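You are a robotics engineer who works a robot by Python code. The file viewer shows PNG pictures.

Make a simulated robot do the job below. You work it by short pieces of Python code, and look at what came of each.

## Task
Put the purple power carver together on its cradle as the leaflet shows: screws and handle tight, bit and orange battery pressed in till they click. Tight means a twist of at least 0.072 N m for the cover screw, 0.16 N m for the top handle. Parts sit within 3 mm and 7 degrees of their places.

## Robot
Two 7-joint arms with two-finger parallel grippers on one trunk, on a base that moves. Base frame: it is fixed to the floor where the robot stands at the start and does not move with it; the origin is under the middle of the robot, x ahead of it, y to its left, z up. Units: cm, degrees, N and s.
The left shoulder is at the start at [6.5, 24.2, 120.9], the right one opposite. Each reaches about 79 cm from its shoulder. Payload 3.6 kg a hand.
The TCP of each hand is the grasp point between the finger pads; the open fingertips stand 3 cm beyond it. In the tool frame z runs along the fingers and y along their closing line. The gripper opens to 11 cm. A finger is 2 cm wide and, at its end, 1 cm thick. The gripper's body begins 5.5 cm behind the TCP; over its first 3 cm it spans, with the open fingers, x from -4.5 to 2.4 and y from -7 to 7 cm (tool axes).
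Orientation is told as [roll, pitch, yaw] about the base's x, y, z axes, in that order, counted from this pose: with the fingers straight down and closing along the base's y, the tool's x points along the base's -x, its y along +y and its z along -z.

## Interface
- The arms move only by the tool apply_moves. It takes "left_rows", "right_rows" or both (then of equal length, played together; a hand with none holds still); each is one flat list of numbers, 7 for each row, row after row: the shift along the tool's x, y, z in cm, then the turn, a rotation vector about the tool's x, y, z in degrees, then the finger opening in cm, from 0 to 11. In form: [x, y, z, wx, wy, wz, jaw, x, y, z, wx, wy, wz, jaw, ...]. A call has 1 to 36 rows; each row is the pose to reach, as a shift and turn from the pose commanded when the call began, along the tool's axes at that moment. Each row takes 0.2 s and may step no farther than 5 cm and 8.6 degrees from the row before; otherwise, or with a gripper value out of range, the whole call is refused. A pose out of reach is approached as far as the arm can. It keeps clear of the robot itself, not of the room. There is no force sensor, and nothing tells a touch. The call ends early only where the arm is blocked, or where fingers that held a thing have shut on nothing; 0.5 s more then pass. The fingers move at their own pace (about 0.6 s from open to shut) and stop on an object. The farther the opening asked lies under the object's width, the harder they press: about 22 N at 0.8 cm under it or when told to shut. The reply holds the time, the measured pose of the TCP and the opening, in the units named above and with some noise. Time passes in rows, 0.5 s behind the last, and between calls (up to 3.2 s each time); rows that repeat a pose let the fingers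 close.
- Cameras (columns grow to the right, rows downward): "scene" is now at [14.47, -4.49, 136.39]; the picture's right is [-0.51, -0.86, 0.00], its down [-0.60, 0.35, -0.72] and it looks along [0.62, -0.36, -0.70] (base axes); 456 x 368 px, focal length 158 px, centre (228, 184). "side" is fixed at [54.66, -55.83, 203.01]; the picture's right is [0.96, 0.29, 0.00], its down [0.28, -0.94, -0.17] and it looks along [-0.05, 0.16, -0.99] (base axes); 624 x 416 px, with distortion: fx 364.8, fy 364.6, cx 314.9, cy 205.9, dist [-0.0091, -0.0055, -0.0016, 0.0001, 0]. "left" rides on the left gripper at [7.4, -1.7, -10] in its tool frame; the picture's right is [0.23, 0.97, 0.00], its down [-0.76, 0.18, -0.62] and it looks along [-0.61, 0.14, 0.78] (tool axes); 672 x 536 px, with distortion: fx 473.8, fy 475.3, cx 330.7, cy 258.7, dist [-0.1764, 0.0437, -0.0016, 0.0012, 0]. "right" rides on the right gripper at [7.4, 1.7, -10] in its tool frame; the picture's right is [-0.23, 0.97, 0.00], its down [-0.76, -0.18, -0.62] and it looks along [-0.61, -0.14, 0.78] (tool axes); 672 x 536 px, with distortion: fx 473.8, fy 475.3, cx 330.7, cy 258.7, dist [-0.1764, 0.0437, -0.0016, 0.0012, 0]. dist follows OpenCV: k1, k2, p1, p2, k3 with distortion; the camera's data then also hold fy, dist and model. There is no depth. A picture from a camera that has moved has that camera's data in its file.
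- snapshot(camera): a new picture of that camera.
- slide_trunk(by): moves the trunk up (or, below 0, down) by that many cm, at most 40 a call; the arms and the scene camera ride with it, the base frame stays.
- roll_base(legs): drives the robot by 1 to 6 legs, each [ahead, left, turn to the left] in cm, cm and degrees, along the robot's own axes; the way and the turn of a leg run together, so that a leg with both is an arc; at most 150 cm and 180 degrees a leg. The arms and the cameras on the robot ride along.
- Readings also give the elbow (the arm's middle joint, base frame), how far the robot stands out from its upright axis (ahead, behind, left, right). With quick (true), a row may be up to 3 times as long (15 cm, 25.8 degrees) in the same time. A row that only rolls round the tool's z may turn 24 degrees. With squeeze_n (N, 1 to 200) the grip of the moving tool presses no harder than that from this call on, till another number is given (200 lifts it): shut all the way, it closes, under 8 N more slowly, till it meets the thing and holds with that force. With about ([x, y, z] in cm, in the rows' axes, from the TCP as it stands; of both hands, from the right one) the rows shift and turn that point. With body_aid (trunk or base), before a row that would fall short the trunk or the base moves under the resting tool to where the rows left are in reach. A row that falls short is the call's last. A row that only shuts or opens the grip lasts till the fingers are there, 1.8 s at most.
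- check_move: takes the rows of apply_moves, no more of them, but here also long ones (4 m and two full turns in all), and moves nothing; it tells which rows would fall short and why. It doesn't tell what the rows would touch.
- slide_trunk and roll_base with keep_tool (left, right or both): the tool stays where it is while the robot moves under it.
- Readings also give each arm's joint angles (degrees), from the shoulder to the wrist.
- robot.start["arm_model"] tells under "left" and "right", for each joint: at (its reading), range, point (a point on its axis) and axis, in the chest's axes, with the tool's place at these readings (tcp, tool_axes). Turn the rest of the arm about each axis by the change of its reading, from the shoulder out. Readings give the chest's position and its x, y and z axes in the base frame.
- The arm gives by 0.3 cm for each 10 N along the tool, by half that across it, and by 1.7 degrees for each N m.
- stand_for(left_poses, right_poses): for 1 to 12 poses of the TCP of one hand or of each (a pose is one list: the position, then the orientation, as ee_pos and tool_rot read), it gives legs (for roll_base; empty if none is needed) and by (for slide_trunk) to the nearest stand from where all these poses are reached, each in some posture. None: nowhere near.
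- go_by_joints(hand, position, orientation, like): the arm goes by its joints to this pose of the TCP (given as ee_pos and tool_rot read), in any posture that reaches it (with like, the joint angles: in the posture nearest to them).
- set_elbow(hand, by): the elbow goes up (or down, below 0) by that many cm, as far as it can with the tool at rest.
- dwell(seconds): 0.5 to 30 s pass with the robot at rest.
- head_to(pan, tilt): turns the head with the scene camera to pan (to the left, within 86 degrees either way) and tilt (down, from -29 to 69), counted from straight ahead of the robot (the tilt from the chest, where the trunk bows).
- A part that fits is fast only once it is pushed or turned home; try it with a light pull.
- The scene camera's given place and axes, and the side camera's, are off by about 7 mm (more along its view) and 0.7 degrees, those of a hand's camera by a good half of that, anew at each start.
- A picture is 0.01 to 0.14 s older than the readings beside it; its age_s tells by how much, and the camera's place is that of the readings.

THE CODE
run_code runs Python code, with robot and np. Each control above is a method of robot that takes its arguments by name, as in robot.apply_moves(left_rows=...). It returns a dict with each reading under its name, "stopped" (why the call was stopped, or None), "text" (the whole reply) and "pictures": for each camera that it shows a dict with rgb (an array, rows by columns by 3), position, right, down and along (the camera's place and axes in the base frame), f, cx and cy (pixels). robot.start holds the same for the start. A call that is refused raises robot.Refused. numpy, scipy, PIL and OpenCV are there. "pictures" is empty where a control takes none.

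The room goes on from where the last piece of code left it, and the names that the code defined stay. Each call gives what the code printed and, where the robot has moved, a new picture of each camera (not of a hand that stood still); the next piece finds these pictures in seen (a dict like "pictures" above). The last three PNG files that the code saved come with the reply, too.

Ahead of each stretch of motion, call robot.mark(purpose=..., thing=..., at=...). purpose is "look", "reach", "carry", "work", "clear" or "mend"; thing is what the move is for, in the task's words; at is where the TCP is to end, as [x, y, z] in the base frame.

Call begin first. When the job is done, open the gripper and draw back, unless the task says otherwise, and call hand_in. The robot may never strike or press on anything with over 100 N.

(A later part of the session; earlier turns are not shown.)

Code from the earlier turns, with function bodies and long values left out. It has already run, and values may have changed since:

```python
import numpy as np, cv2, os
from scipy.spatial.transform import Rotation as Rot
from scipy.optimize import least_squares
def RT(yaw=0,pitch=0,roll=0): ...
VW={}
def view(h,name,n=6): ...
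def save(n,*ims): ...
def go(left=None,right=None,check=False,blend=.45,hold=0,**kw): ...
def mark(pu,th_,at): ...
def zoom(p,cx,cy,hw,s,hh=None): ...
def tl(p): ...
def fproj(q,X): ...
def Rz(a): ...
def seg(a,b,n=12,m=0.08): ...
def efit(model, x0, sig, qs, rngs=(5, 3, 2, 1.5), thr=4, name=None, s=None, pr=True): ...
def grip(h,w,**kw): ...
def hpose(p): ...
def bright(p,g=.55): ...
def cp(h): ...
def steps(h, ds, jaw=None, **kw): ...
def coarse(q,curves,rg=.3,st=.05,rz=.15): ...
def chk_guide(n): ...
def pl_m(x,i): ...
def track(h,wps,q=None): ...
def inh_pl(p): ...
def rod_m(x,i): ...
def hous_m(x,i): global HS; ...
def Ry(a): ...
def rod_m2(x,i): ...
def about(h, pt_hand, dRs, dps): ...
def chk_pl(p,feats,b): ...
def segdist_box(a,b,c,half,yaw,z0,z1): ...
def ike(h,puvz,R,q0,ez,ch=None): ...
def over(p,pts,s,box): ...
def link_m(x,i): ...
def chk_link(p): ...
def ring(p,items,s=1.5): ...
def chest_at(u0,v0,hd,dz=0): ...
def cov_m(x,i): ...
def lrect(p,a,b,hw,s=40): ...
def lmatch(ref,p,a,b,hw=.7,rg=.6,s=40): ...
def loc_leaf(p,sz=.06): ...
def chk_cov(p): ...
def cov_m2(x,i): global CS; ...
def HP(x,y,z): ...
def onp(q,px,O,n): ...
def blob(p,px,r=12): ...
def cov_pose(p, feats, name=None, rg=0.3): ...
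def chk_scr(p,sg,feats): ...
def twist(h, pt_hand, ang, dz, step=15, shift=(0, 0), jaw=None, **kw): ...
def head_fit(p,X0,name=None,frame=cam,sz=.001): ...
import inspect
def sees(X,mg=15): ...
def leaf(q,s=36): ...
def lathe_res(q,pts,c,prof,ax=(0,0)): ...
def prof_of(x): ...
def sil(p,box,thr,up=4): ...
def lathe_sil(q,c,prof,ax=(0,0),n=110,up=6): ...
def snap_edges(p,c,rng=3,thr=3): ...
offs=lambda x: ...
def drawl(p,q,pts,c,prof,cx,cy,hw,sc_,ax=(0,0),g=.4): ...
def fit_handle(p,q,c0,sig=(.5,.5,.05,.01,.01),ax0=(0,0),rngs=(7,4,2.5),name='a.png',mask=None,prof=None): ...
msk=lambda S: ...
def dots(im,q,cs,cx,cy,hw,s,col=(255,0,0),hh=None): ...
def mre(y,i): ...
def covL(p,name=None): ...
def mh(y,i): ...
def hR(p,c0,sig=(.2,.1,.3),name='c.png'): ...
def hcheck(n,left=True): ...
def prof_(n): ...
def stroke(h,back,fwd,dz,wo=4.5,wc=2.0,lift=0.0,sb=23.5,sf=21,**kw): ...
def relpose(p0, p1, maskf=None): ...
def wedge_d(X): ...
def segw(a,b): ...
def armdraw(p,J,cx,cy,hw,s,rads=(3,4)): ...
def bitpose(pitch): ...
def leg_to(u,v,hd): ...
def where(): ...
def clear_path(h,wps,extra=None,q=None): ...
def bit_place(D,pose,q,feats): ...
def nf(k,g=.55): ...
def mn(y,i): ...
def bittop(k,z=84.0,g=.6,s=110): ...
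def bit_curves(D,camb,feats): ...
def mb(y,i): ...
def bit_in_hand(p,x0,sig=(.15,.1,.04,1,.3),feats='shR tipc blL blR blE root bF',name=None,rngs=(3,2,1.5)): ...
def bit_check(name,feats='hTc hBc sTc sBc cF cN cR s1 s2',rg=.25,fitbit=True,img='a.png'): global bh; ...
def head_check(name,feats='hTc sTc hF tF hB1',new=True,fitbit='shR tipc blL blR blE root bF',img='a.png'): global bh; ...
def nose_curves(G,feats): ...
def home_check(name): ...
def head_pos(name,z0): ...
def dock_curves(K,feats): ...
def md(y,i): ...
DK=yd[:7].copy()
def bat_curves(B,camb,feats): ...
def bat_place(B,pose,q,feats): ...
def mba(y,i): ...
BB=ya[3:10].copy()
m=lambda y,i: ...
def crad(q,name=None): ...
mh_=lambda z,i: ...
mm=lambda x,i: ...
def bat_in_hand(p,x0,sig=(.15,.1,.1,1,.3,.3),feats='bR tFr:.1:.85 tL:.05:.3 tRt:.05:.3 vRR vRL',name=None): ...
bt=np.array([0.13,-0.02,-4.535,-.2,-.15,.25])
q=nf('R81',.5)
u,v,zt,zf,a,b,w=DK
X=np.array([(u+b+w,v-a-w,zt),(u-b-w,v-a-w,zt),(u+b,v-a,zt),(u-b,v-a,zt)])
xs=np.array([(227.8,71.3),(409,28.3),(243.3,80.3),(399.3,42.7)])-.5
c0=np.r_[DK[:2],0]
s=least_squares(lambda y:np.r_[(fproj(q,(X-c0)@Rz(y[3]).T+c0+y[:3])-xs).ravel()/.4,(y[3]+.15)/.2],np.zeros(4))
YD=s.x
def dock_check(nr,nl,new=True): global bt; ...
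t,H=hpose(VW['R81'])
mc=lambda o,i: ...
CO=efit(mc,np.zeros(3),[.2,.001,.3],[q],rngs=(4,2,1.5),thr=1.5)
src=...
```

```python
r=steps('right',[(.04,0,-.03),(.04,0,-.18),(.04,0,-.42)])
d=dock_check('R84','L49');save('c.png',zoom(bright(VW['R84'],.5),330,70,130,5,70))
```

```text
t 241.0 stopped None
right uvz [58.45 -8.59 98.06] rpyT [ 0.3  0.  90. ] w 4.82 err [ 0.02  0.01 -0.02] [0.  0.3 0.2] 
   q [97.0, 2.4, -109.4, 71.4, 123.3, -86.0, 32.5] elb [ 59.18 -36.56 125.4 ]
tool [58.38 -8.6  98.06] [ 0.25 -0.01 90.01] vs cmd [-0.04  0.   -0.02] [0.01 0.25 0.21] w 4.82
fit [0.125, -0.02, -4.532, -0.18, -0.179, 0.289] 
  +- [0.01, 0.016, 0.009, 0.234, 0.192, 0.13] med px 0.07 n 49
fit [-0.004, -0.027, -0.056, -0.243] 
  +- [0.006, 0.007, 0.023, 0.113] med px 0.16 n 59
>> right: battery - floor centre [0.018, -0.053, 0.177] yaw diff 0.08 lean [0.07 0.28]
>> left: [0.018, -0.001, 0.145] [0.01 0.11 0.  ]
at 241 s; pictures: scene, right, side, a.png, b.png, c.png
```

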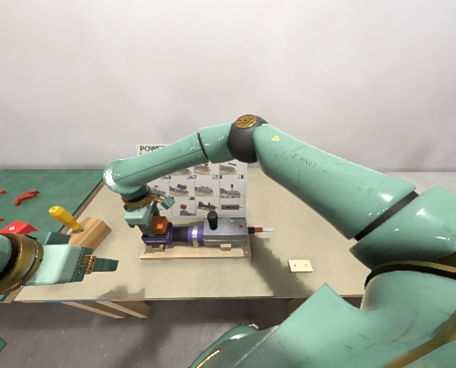

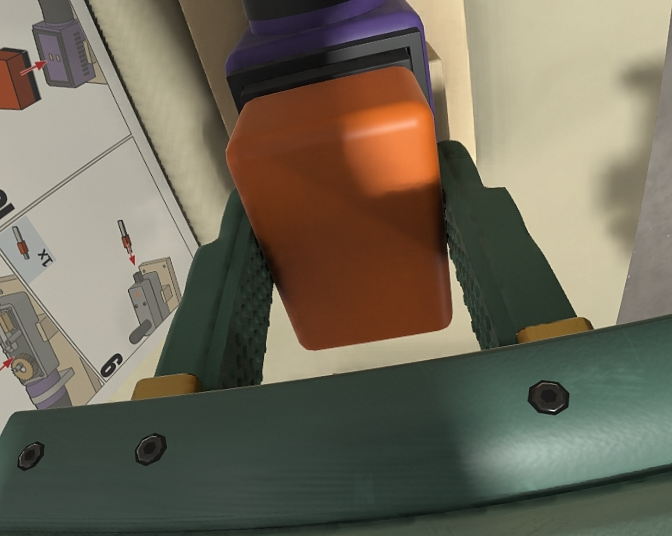

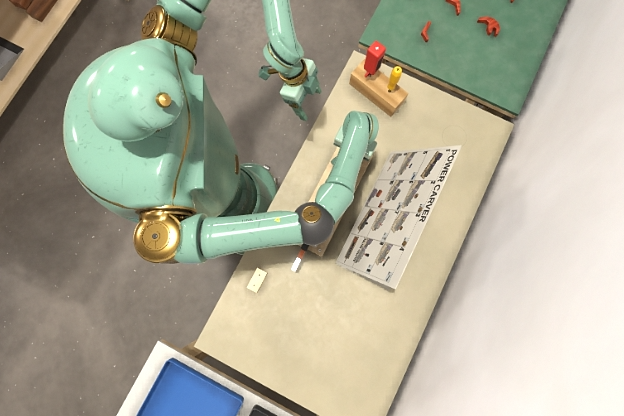

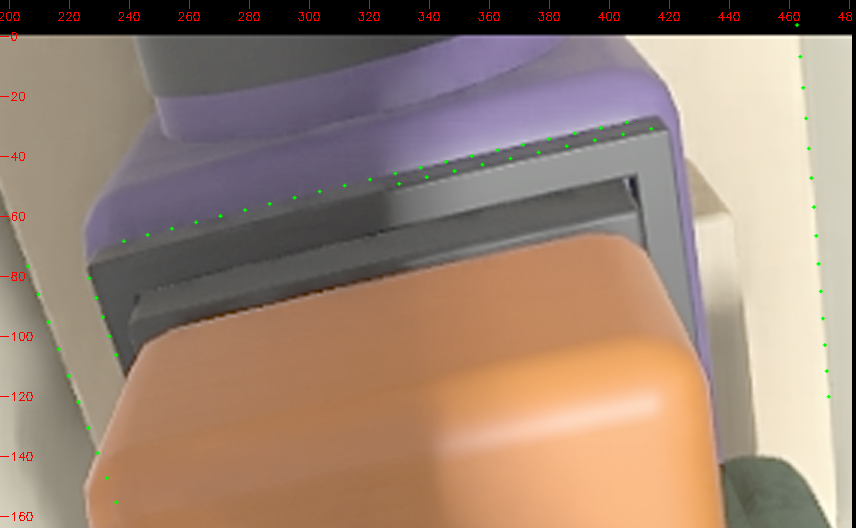

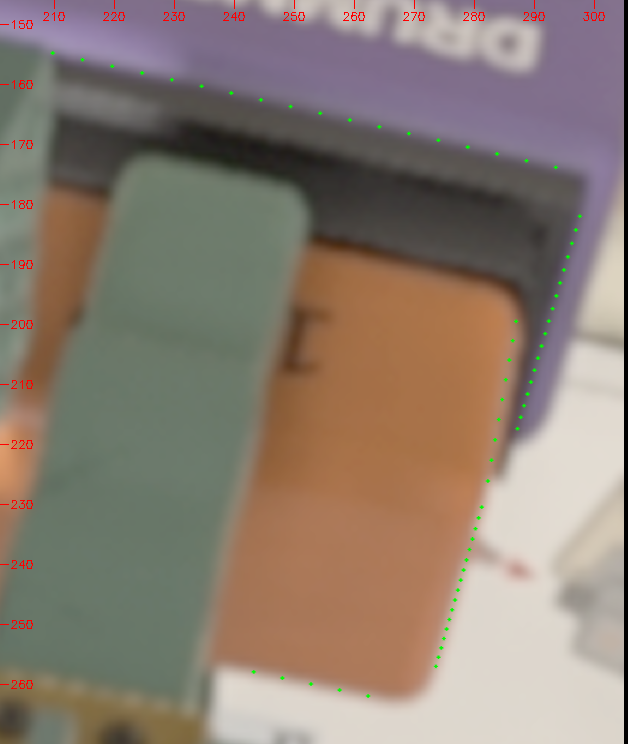

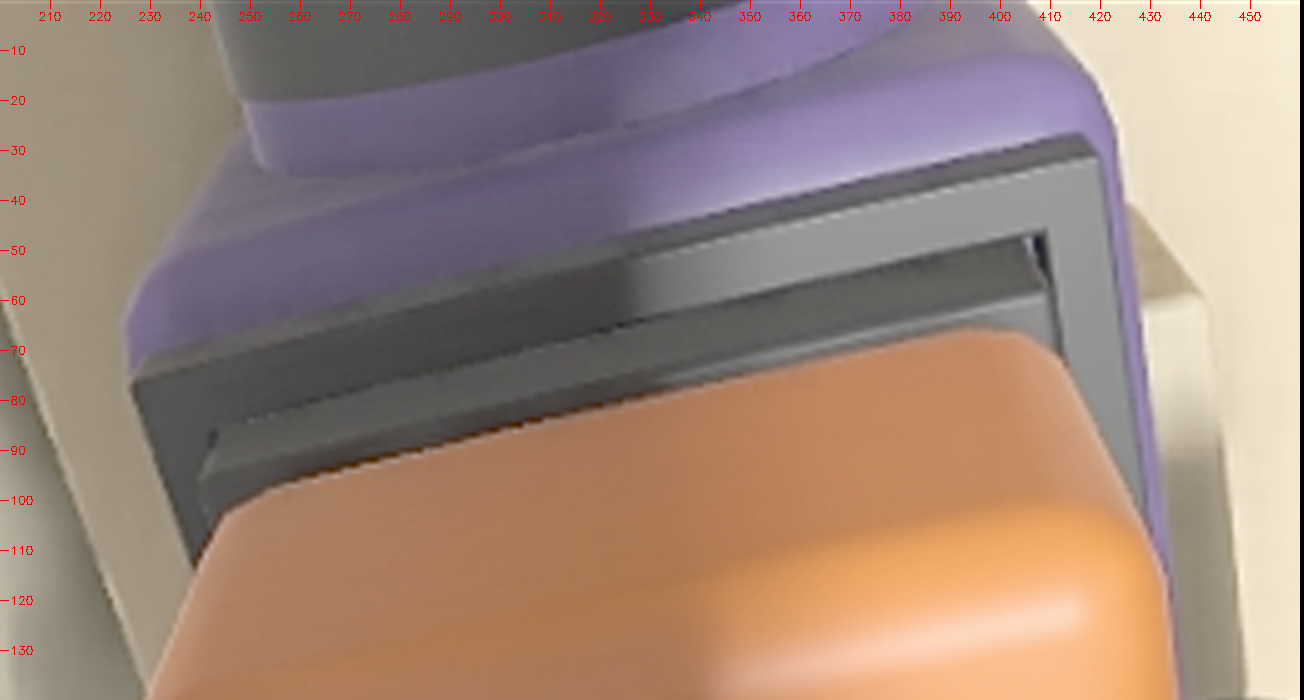

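```python
mark('work','orange battery',cp('right')+[0,0,-.17])
r=steps('right',[(0,.02,-.2),(0,.02,-.45),(0,.02,-.7),(0,.02,-.92)])
d=dock_check('R85','L50');save('c.png',zoom(bright(VW['R85'],.5),330,70,130,5,70))
```

```text
t 242.1 stopped None
right uvz [58.25 -8.5  97.9 ] rpyT [-0.  -0.1 89.9] w 4.82 err [-0.18  0.08  0.74] [ 0.1 -0.   0.1] 
   q [96.6, 2.2, -109.4, 71.0, 122.7, -85.7, 32.5] elb [ 59.3  -36.27 125.36]
tool [58.23 -8.49 97.95] [ 0.12 -0.15 89.94] vs cmd [-0.2   0.09  0.79] [0.15 0.12 0.14] w 4.82
fit [0.128, -0.02, -4.529, -0.207, -0.084, 0.289] 
  +- [0.01, 0.016, 0.01, 0.237, 0.192, 0.131] med px 0.07 n 49
fit [-0.151, 0.047, 0.001, -0.102] 
  +- [0.006, 0.007, 0.021, 0.104] med px 0.1 n 59
>> right: battery - floor centre [0.019, -0.003, 0.006] yaw diff -0.16 lean [0.03 0.14]
>> left: [0.019, 0.204, 0.007] [-0.07 -0.08  0.  ]
at 242 s; pictures: scene, side, a.png, b.png, c.png
```

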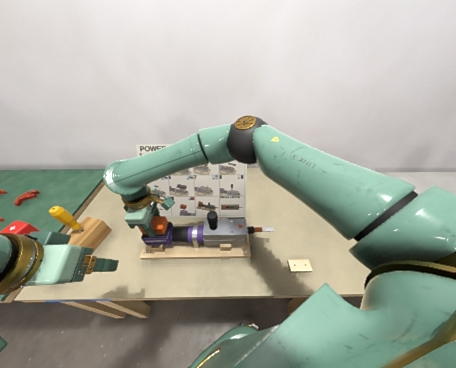

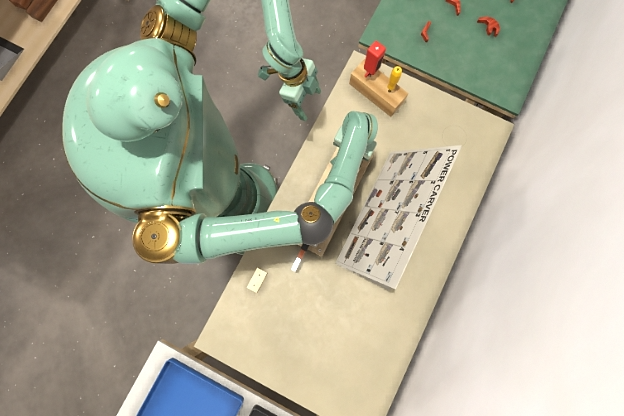

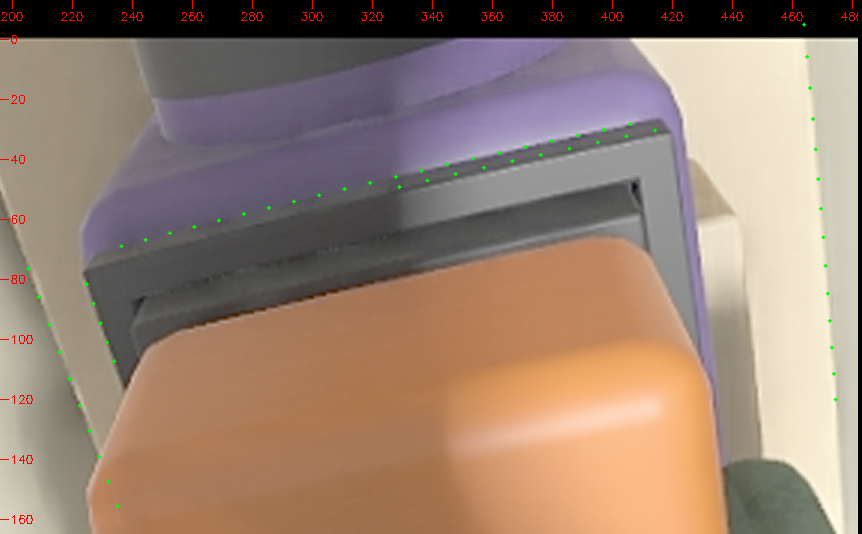

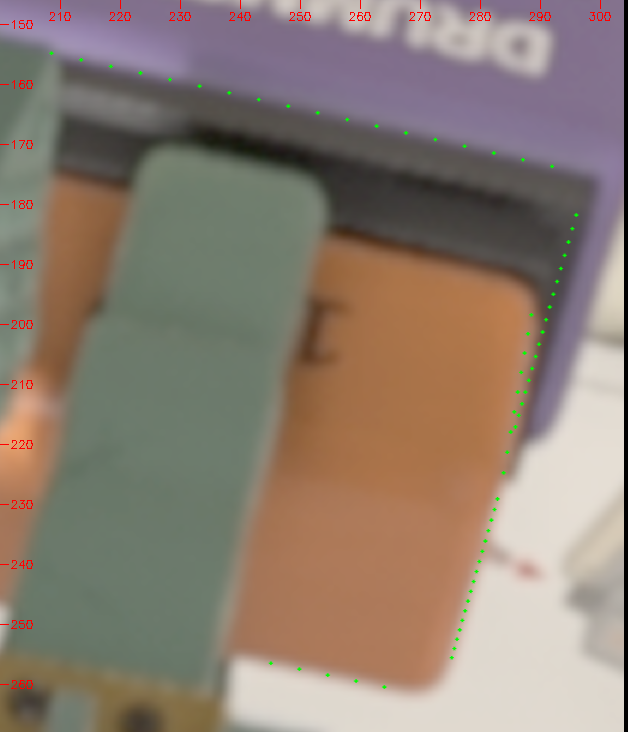

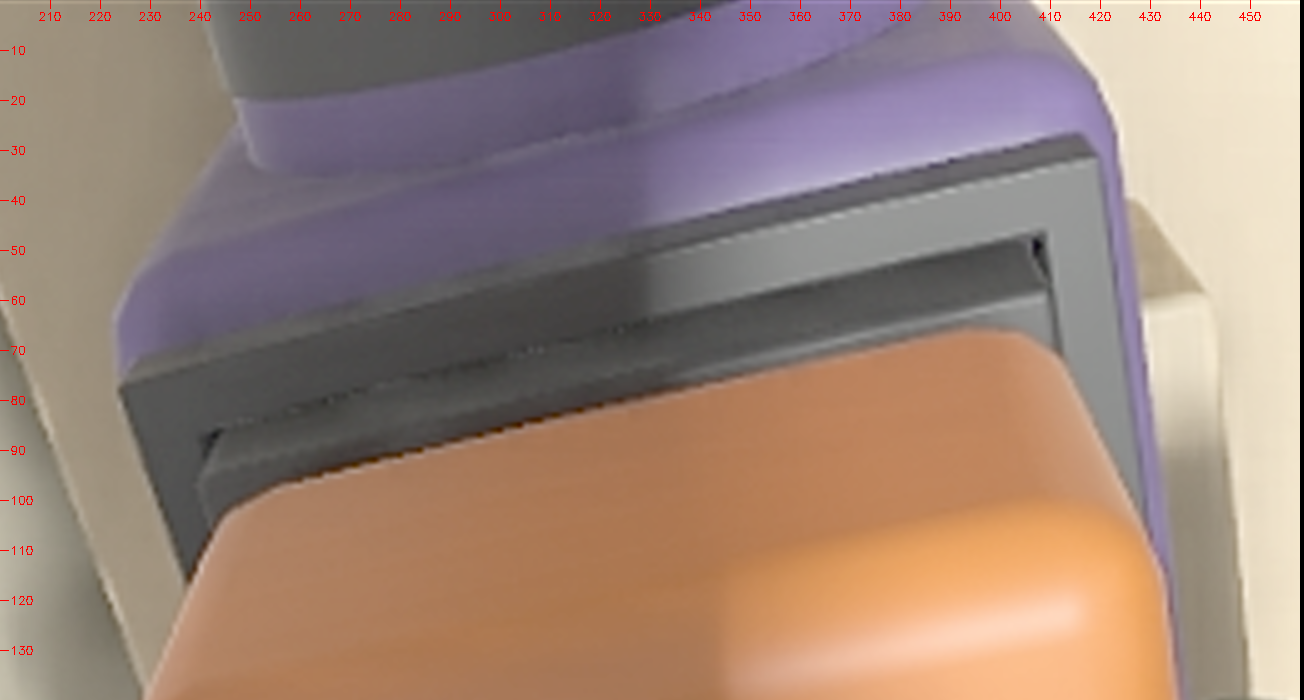

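```python
r=steps('right',[(0,0,.4),(0,0,.75),(0,0,.9),(0,0,1.05),(0,0,1.2)],squeeze_n=4.5)
d=dock_check('R86','L51');save('c.png',zoom(bright(VW['L50'],.5),250,205,70,5),zoom(bright(VW['L51'],.5),250,205,70,5))
```

```text
t 243.6 stopped None
right uvz [58.47 -8.6  98.29] rpyT [ 0.1 -0.1 89.8] w 4.81 err [ 0.04 -0.02 -0.07] [0.1 0.1 0. ] 
   q [97.3, 2.5, -109.2, 71.9, 123.1, -86.1, 33.2] elb [ 59.26 -36.63 125.69]
tool [58.39 -8.45 98.33] [-0.01 -0.01 89.82] vs cmd [-0.04  0.14 -0.03] [ 0.01 -0.01  0.02] w 4.81
fit [-0.086, 0.206, -4.713, -0.161, -0.067, 0.228] 
  +- [0.013, 0.018, 0.012, 0.259, 0.228, 0.147] med px 0.14 n 43
fit [0.042, 0.144, -0.071, -0.268] 
  +- [0.006, 0.007, 0.023, 0.117] med px 0.16 n 60
>> right: battery - floor centre [-0.233, -0.279, 0.279] yaw diff -0.08 lean [-0.08  0.22]
>> left: [-0.233, 0.011, 0.141] [-0.11  0.03  0.  ]
at 244 s; pictures: scene, right, side, a.png, b.png, c.png
```

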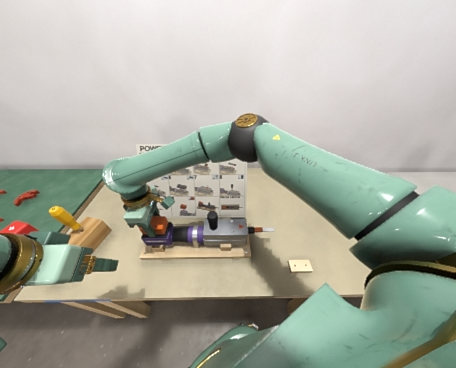

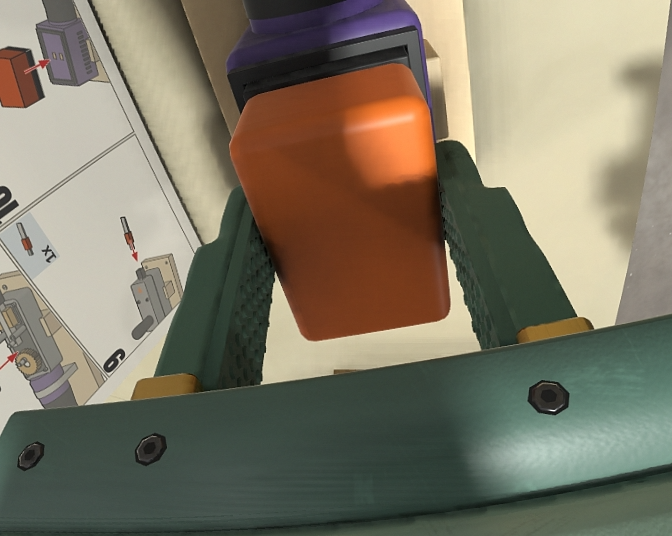

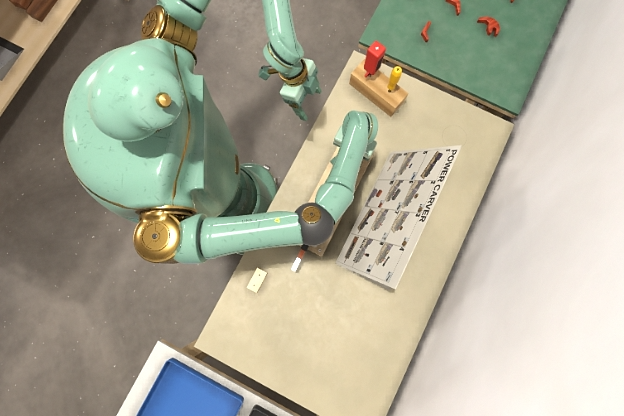

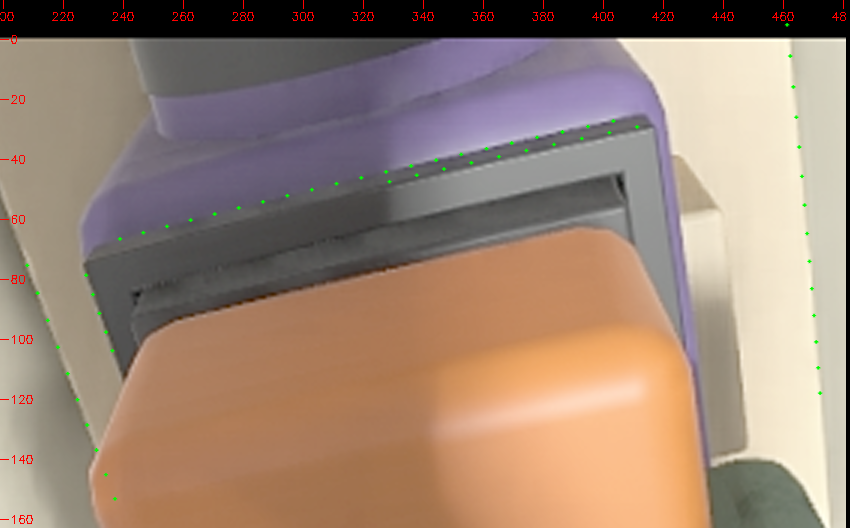

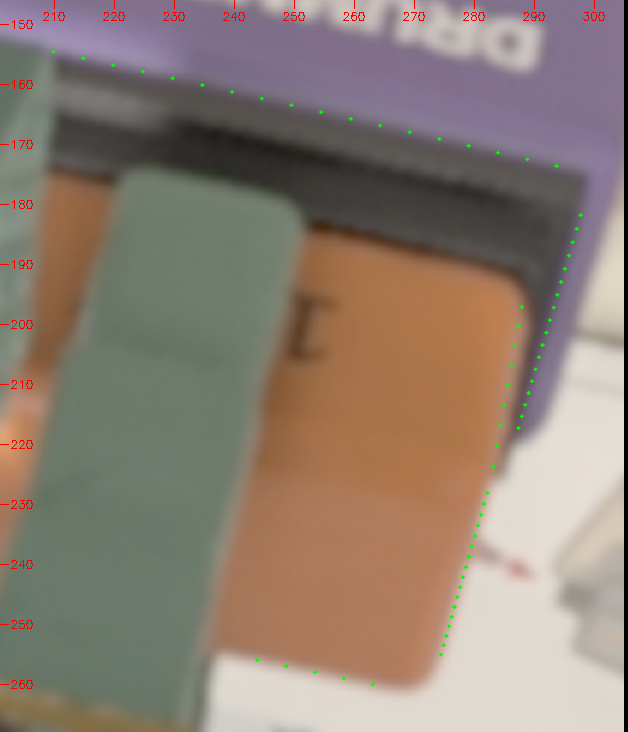

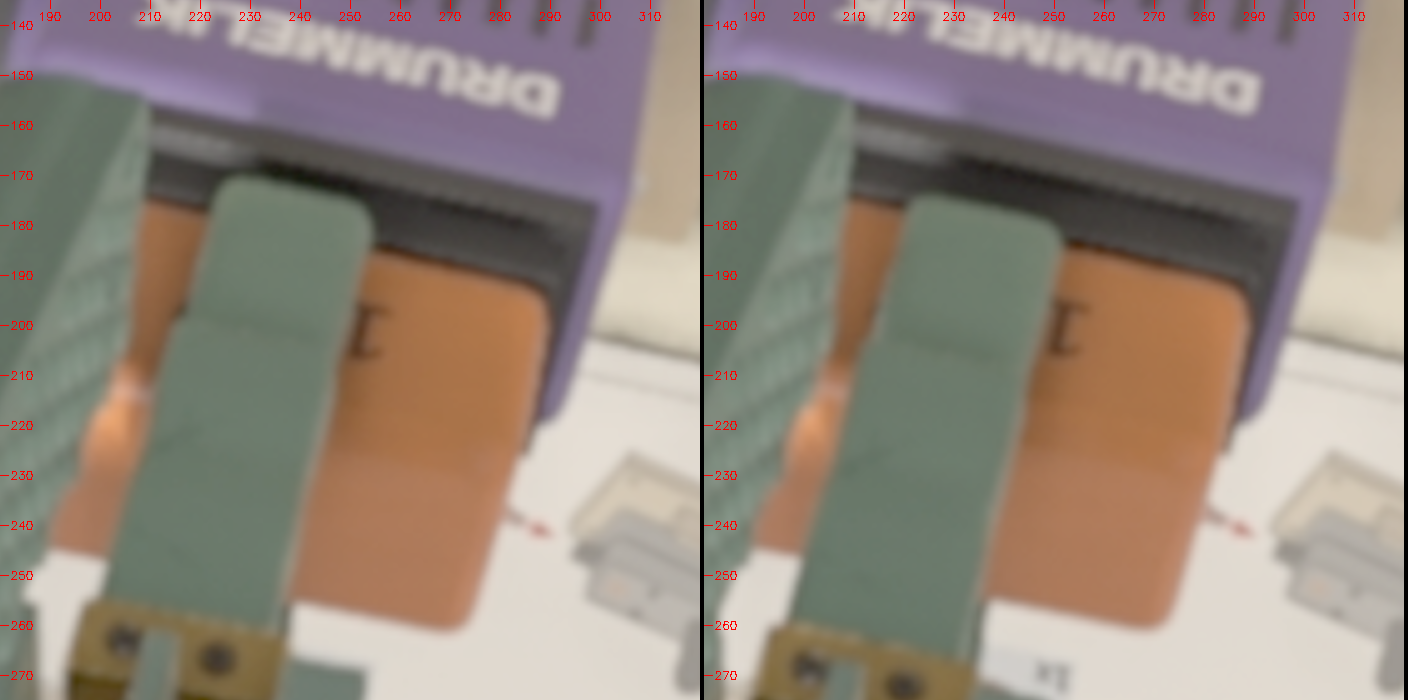

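```python
r=steps('right',[(0,0,0,0,3.0),(0,0,.13),(0,0,.27)],squeeze_n=200)
bt[:3]=[0.17,-0.02,-4.93]
d=dock_check('R87','L52');save('c.png',zoom(bright(VW['L51'],.5),250,205,70,5),zoom(bright(VW['L52'],.5),250,205,70,5))
```

```text
t 244.6 stopped None
right uvz [58.47 -8.6  98.31] rpyT [ 0.1 -0.1 89.8] w 4.78 err [ 0.04 -0.02 -0.32] [0.1 0.1 0. ] 
   q [97.4, 2.5, -109.2, 72.0, 123.2, -86.1, 33.3] elb [ 59.26 -36.63 125.69]
tool [58.38 -8.44 98.34] [ 0.   -0.02 89.78] vs cmd [-0.05  0.15 -0.29] [ 0.02  0.   -0.02] w 4.78
fit [0.179, -0.02, -4.991, -0.096, -0.107, 0.227] 
  +- [0.01, 0.016, 0.01, 0.232, 0.193, 0.135] med px 0.11 n 49
fit [0.032, 0.145, -0.096, -0.24] 
  +- [0.006, 0.007, 0.022, 0.106] med px 0.1 n 59
>> right: battery - floor centre [-0.005, -0.006, 0.037] yaw diff -0.07 lean [-0.11  0.21]
>> left: [-0.006, 0.028, -0.007] [-0.11  0.04  0.  ]
at 245 s; pictures: scene, side, a.png, b.png, c.png
```

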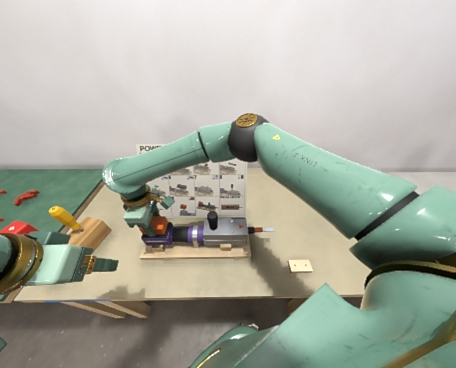

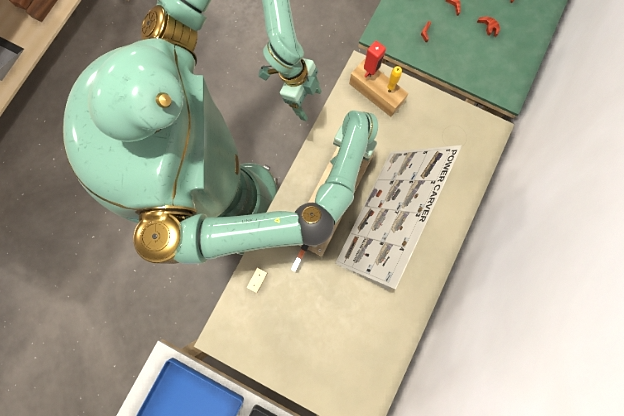

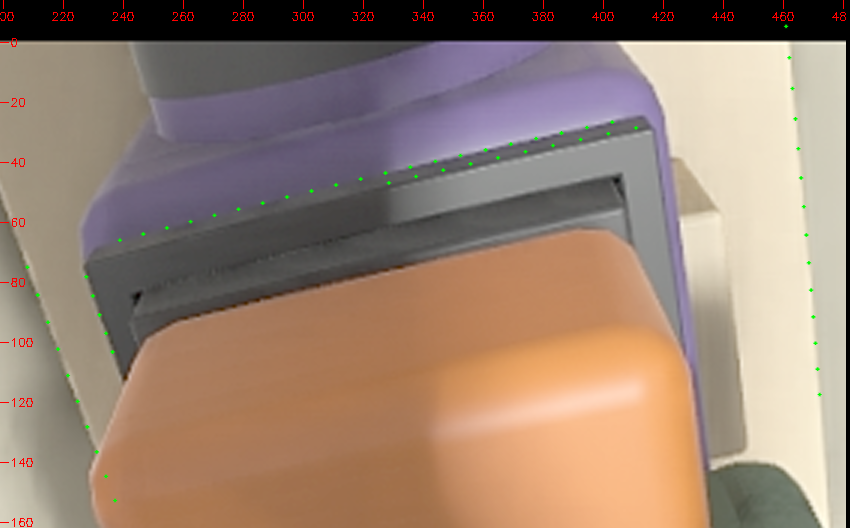

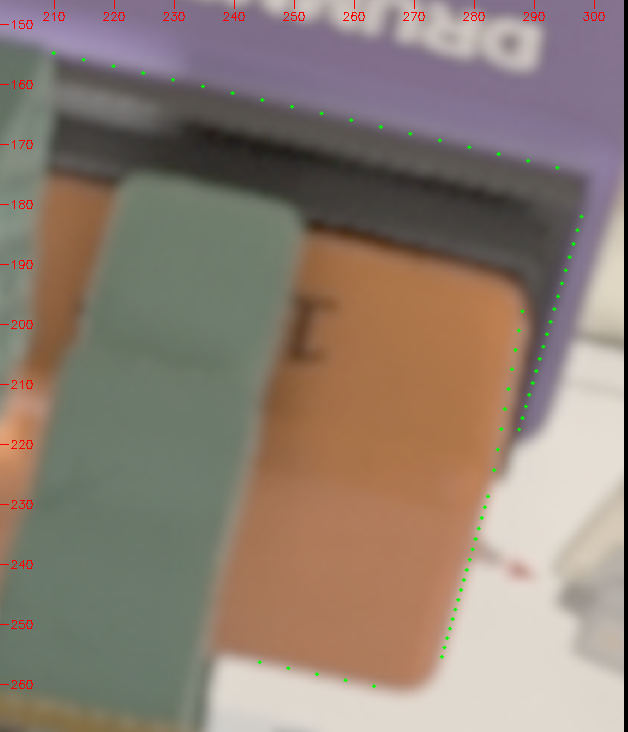

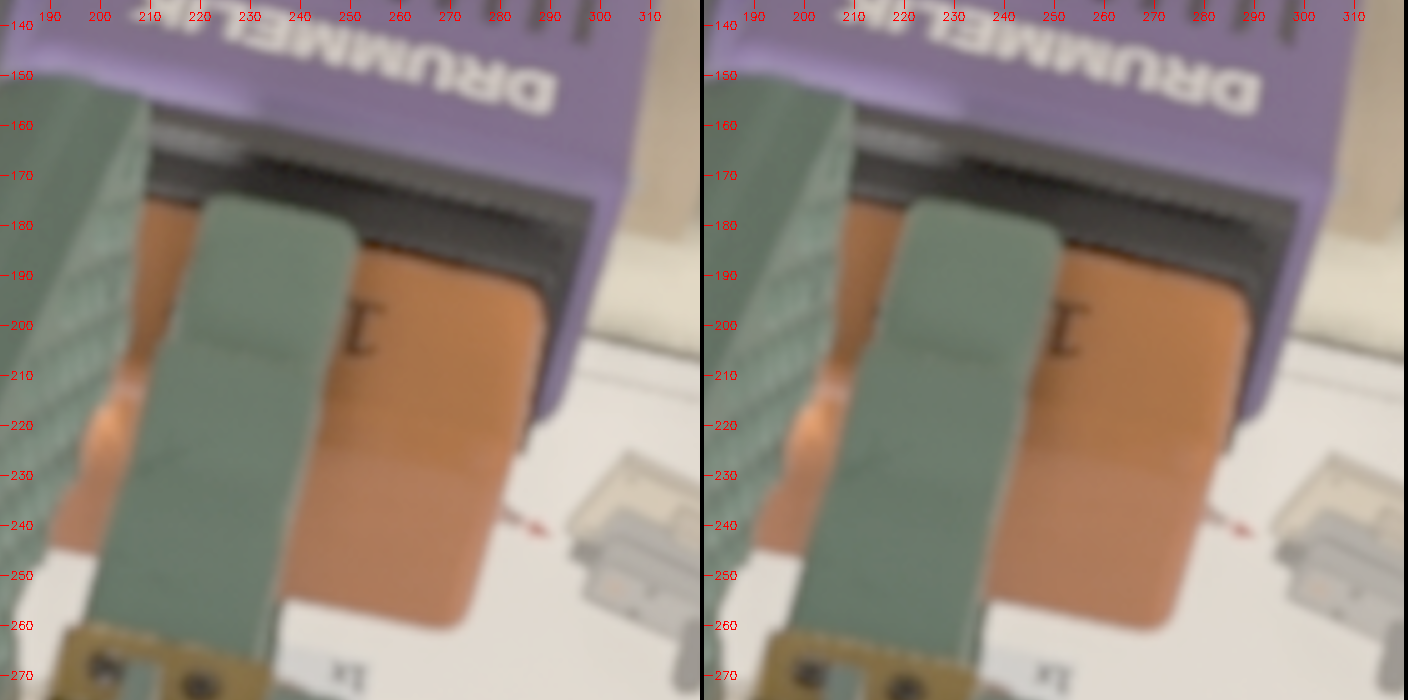

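```python
mark('clear','orange battery',(54,-24,113))
grip('right',7.0)
wpR=[(cp('right')+[0,0,8.5],None,7.0,3.5),((54,-24,113),RT(85),7.0)]
c=go(right=wpR,check=True)
if c['text'].startswith('every'): r=go(right=wpR)
sc=view('scene','S_end',10);sd=view('side','D_end',10);pl=view('left','L_end',8);pr=view('right','R_end',8)
save('a.png',zoom(sc,205,235,75,7,45));save('b.png',zoom(sd,325,205,80,6));save('c.png',pl['rgb'],robot.start['pictures']['side']['rgb'])
```

```text
t 245.3 stopped None
right uvz [58.27 -8.46 98.69] rpyT [ 0.1 -0.1 89.8] w 7.02 err [-0.16  0.13  0.06] [0.1 0.1 0. ] 
   q [97.6, 2.5, -109.0, 72.0, 123.5, -86.4, 33.3] elb [ 59.36 -36.33 125.86]
8 rows: every row is in reach
t 247.5 stopped None
right uvz [ 54.03 -23.95 112.77] rpyT [-0.2 -0.1 85.2] w 7.02 err [ 0.03  0.05 -0.23] [ 0.08 -0.21  0.2 ] 
   q [122.4, 29.1, -108.3, 116.5, 136.3, -90.8, 53.2] elb [ 61.68 -51.47 137.72]
at 247 s; pictures: scene, right, side, a.png, b.png, c.png
```

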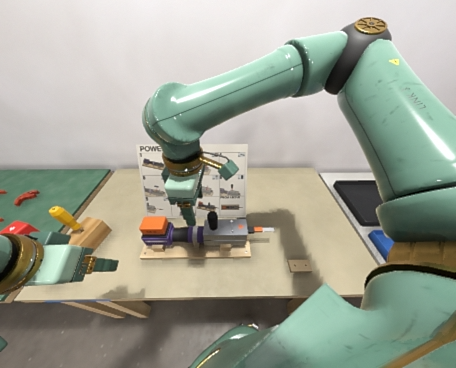

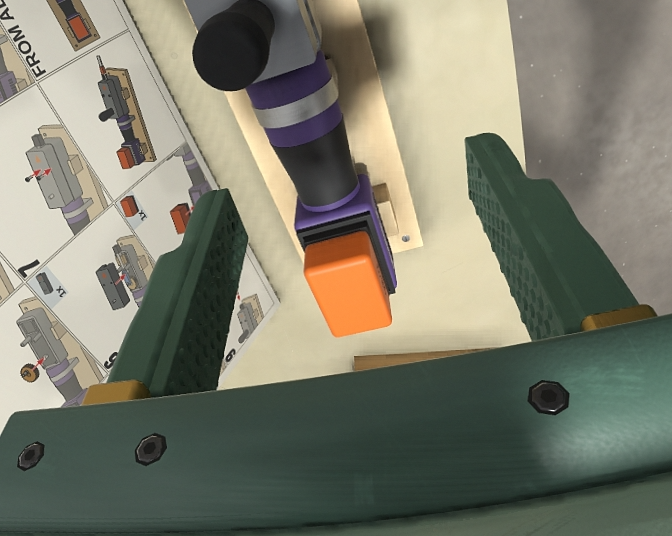

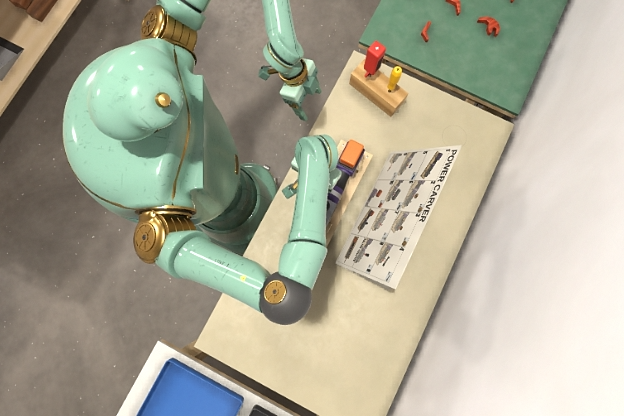

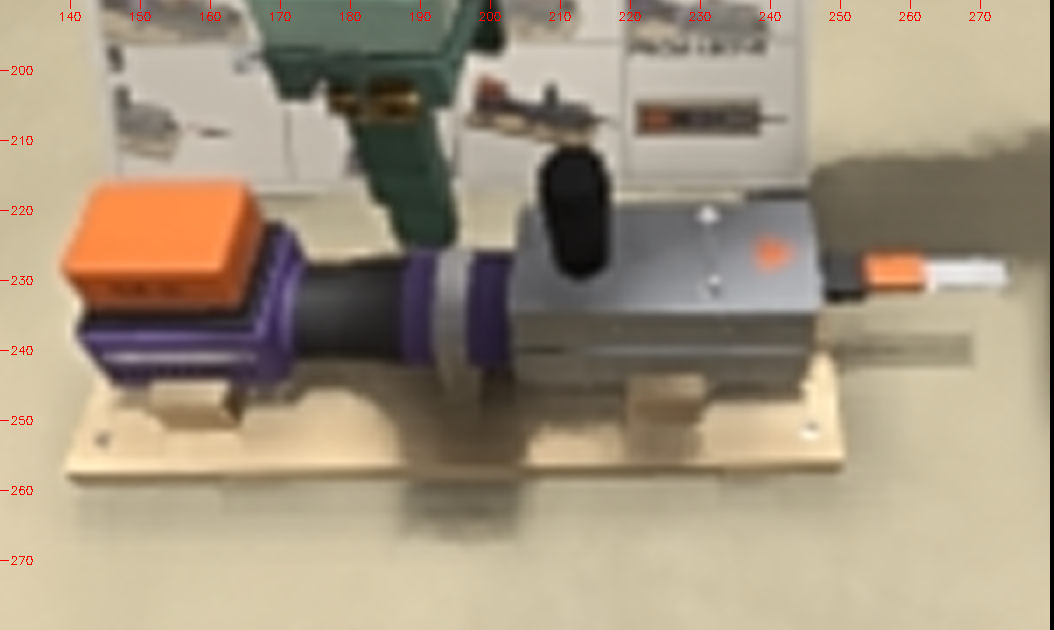

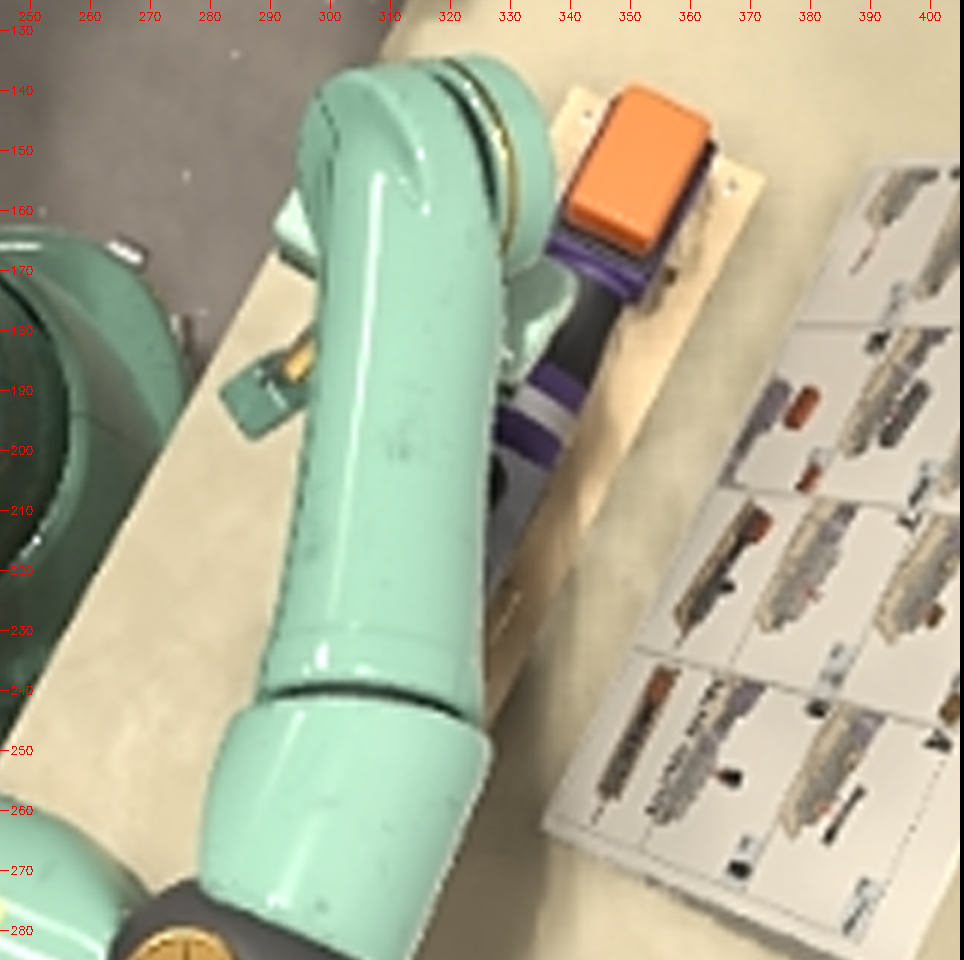

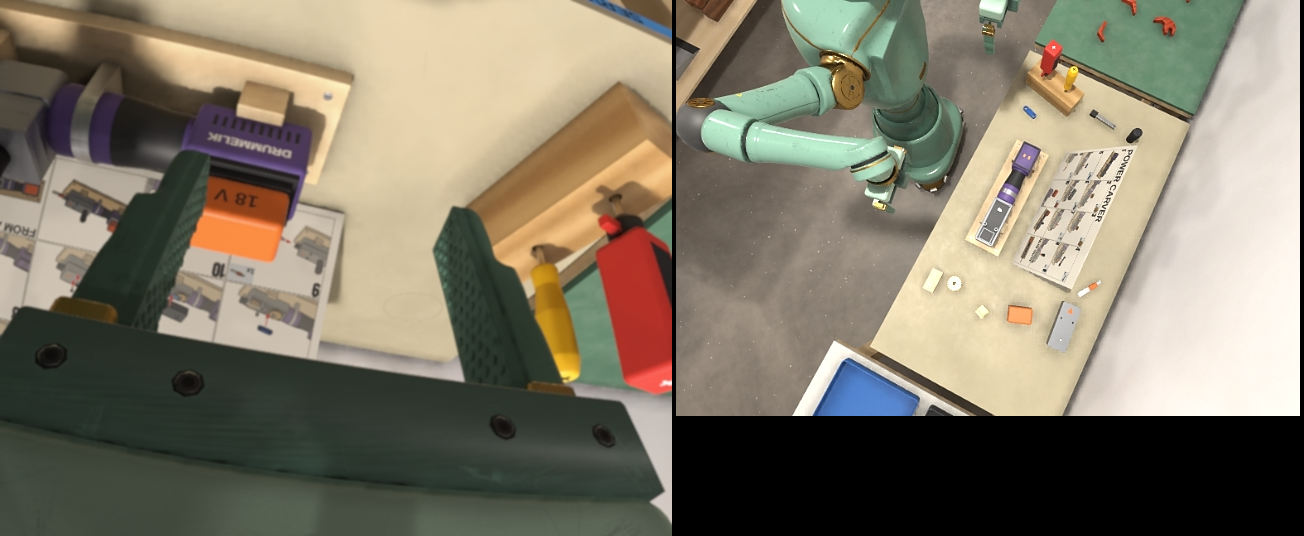

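Request:
hand_in()

```text
Handed in.
```

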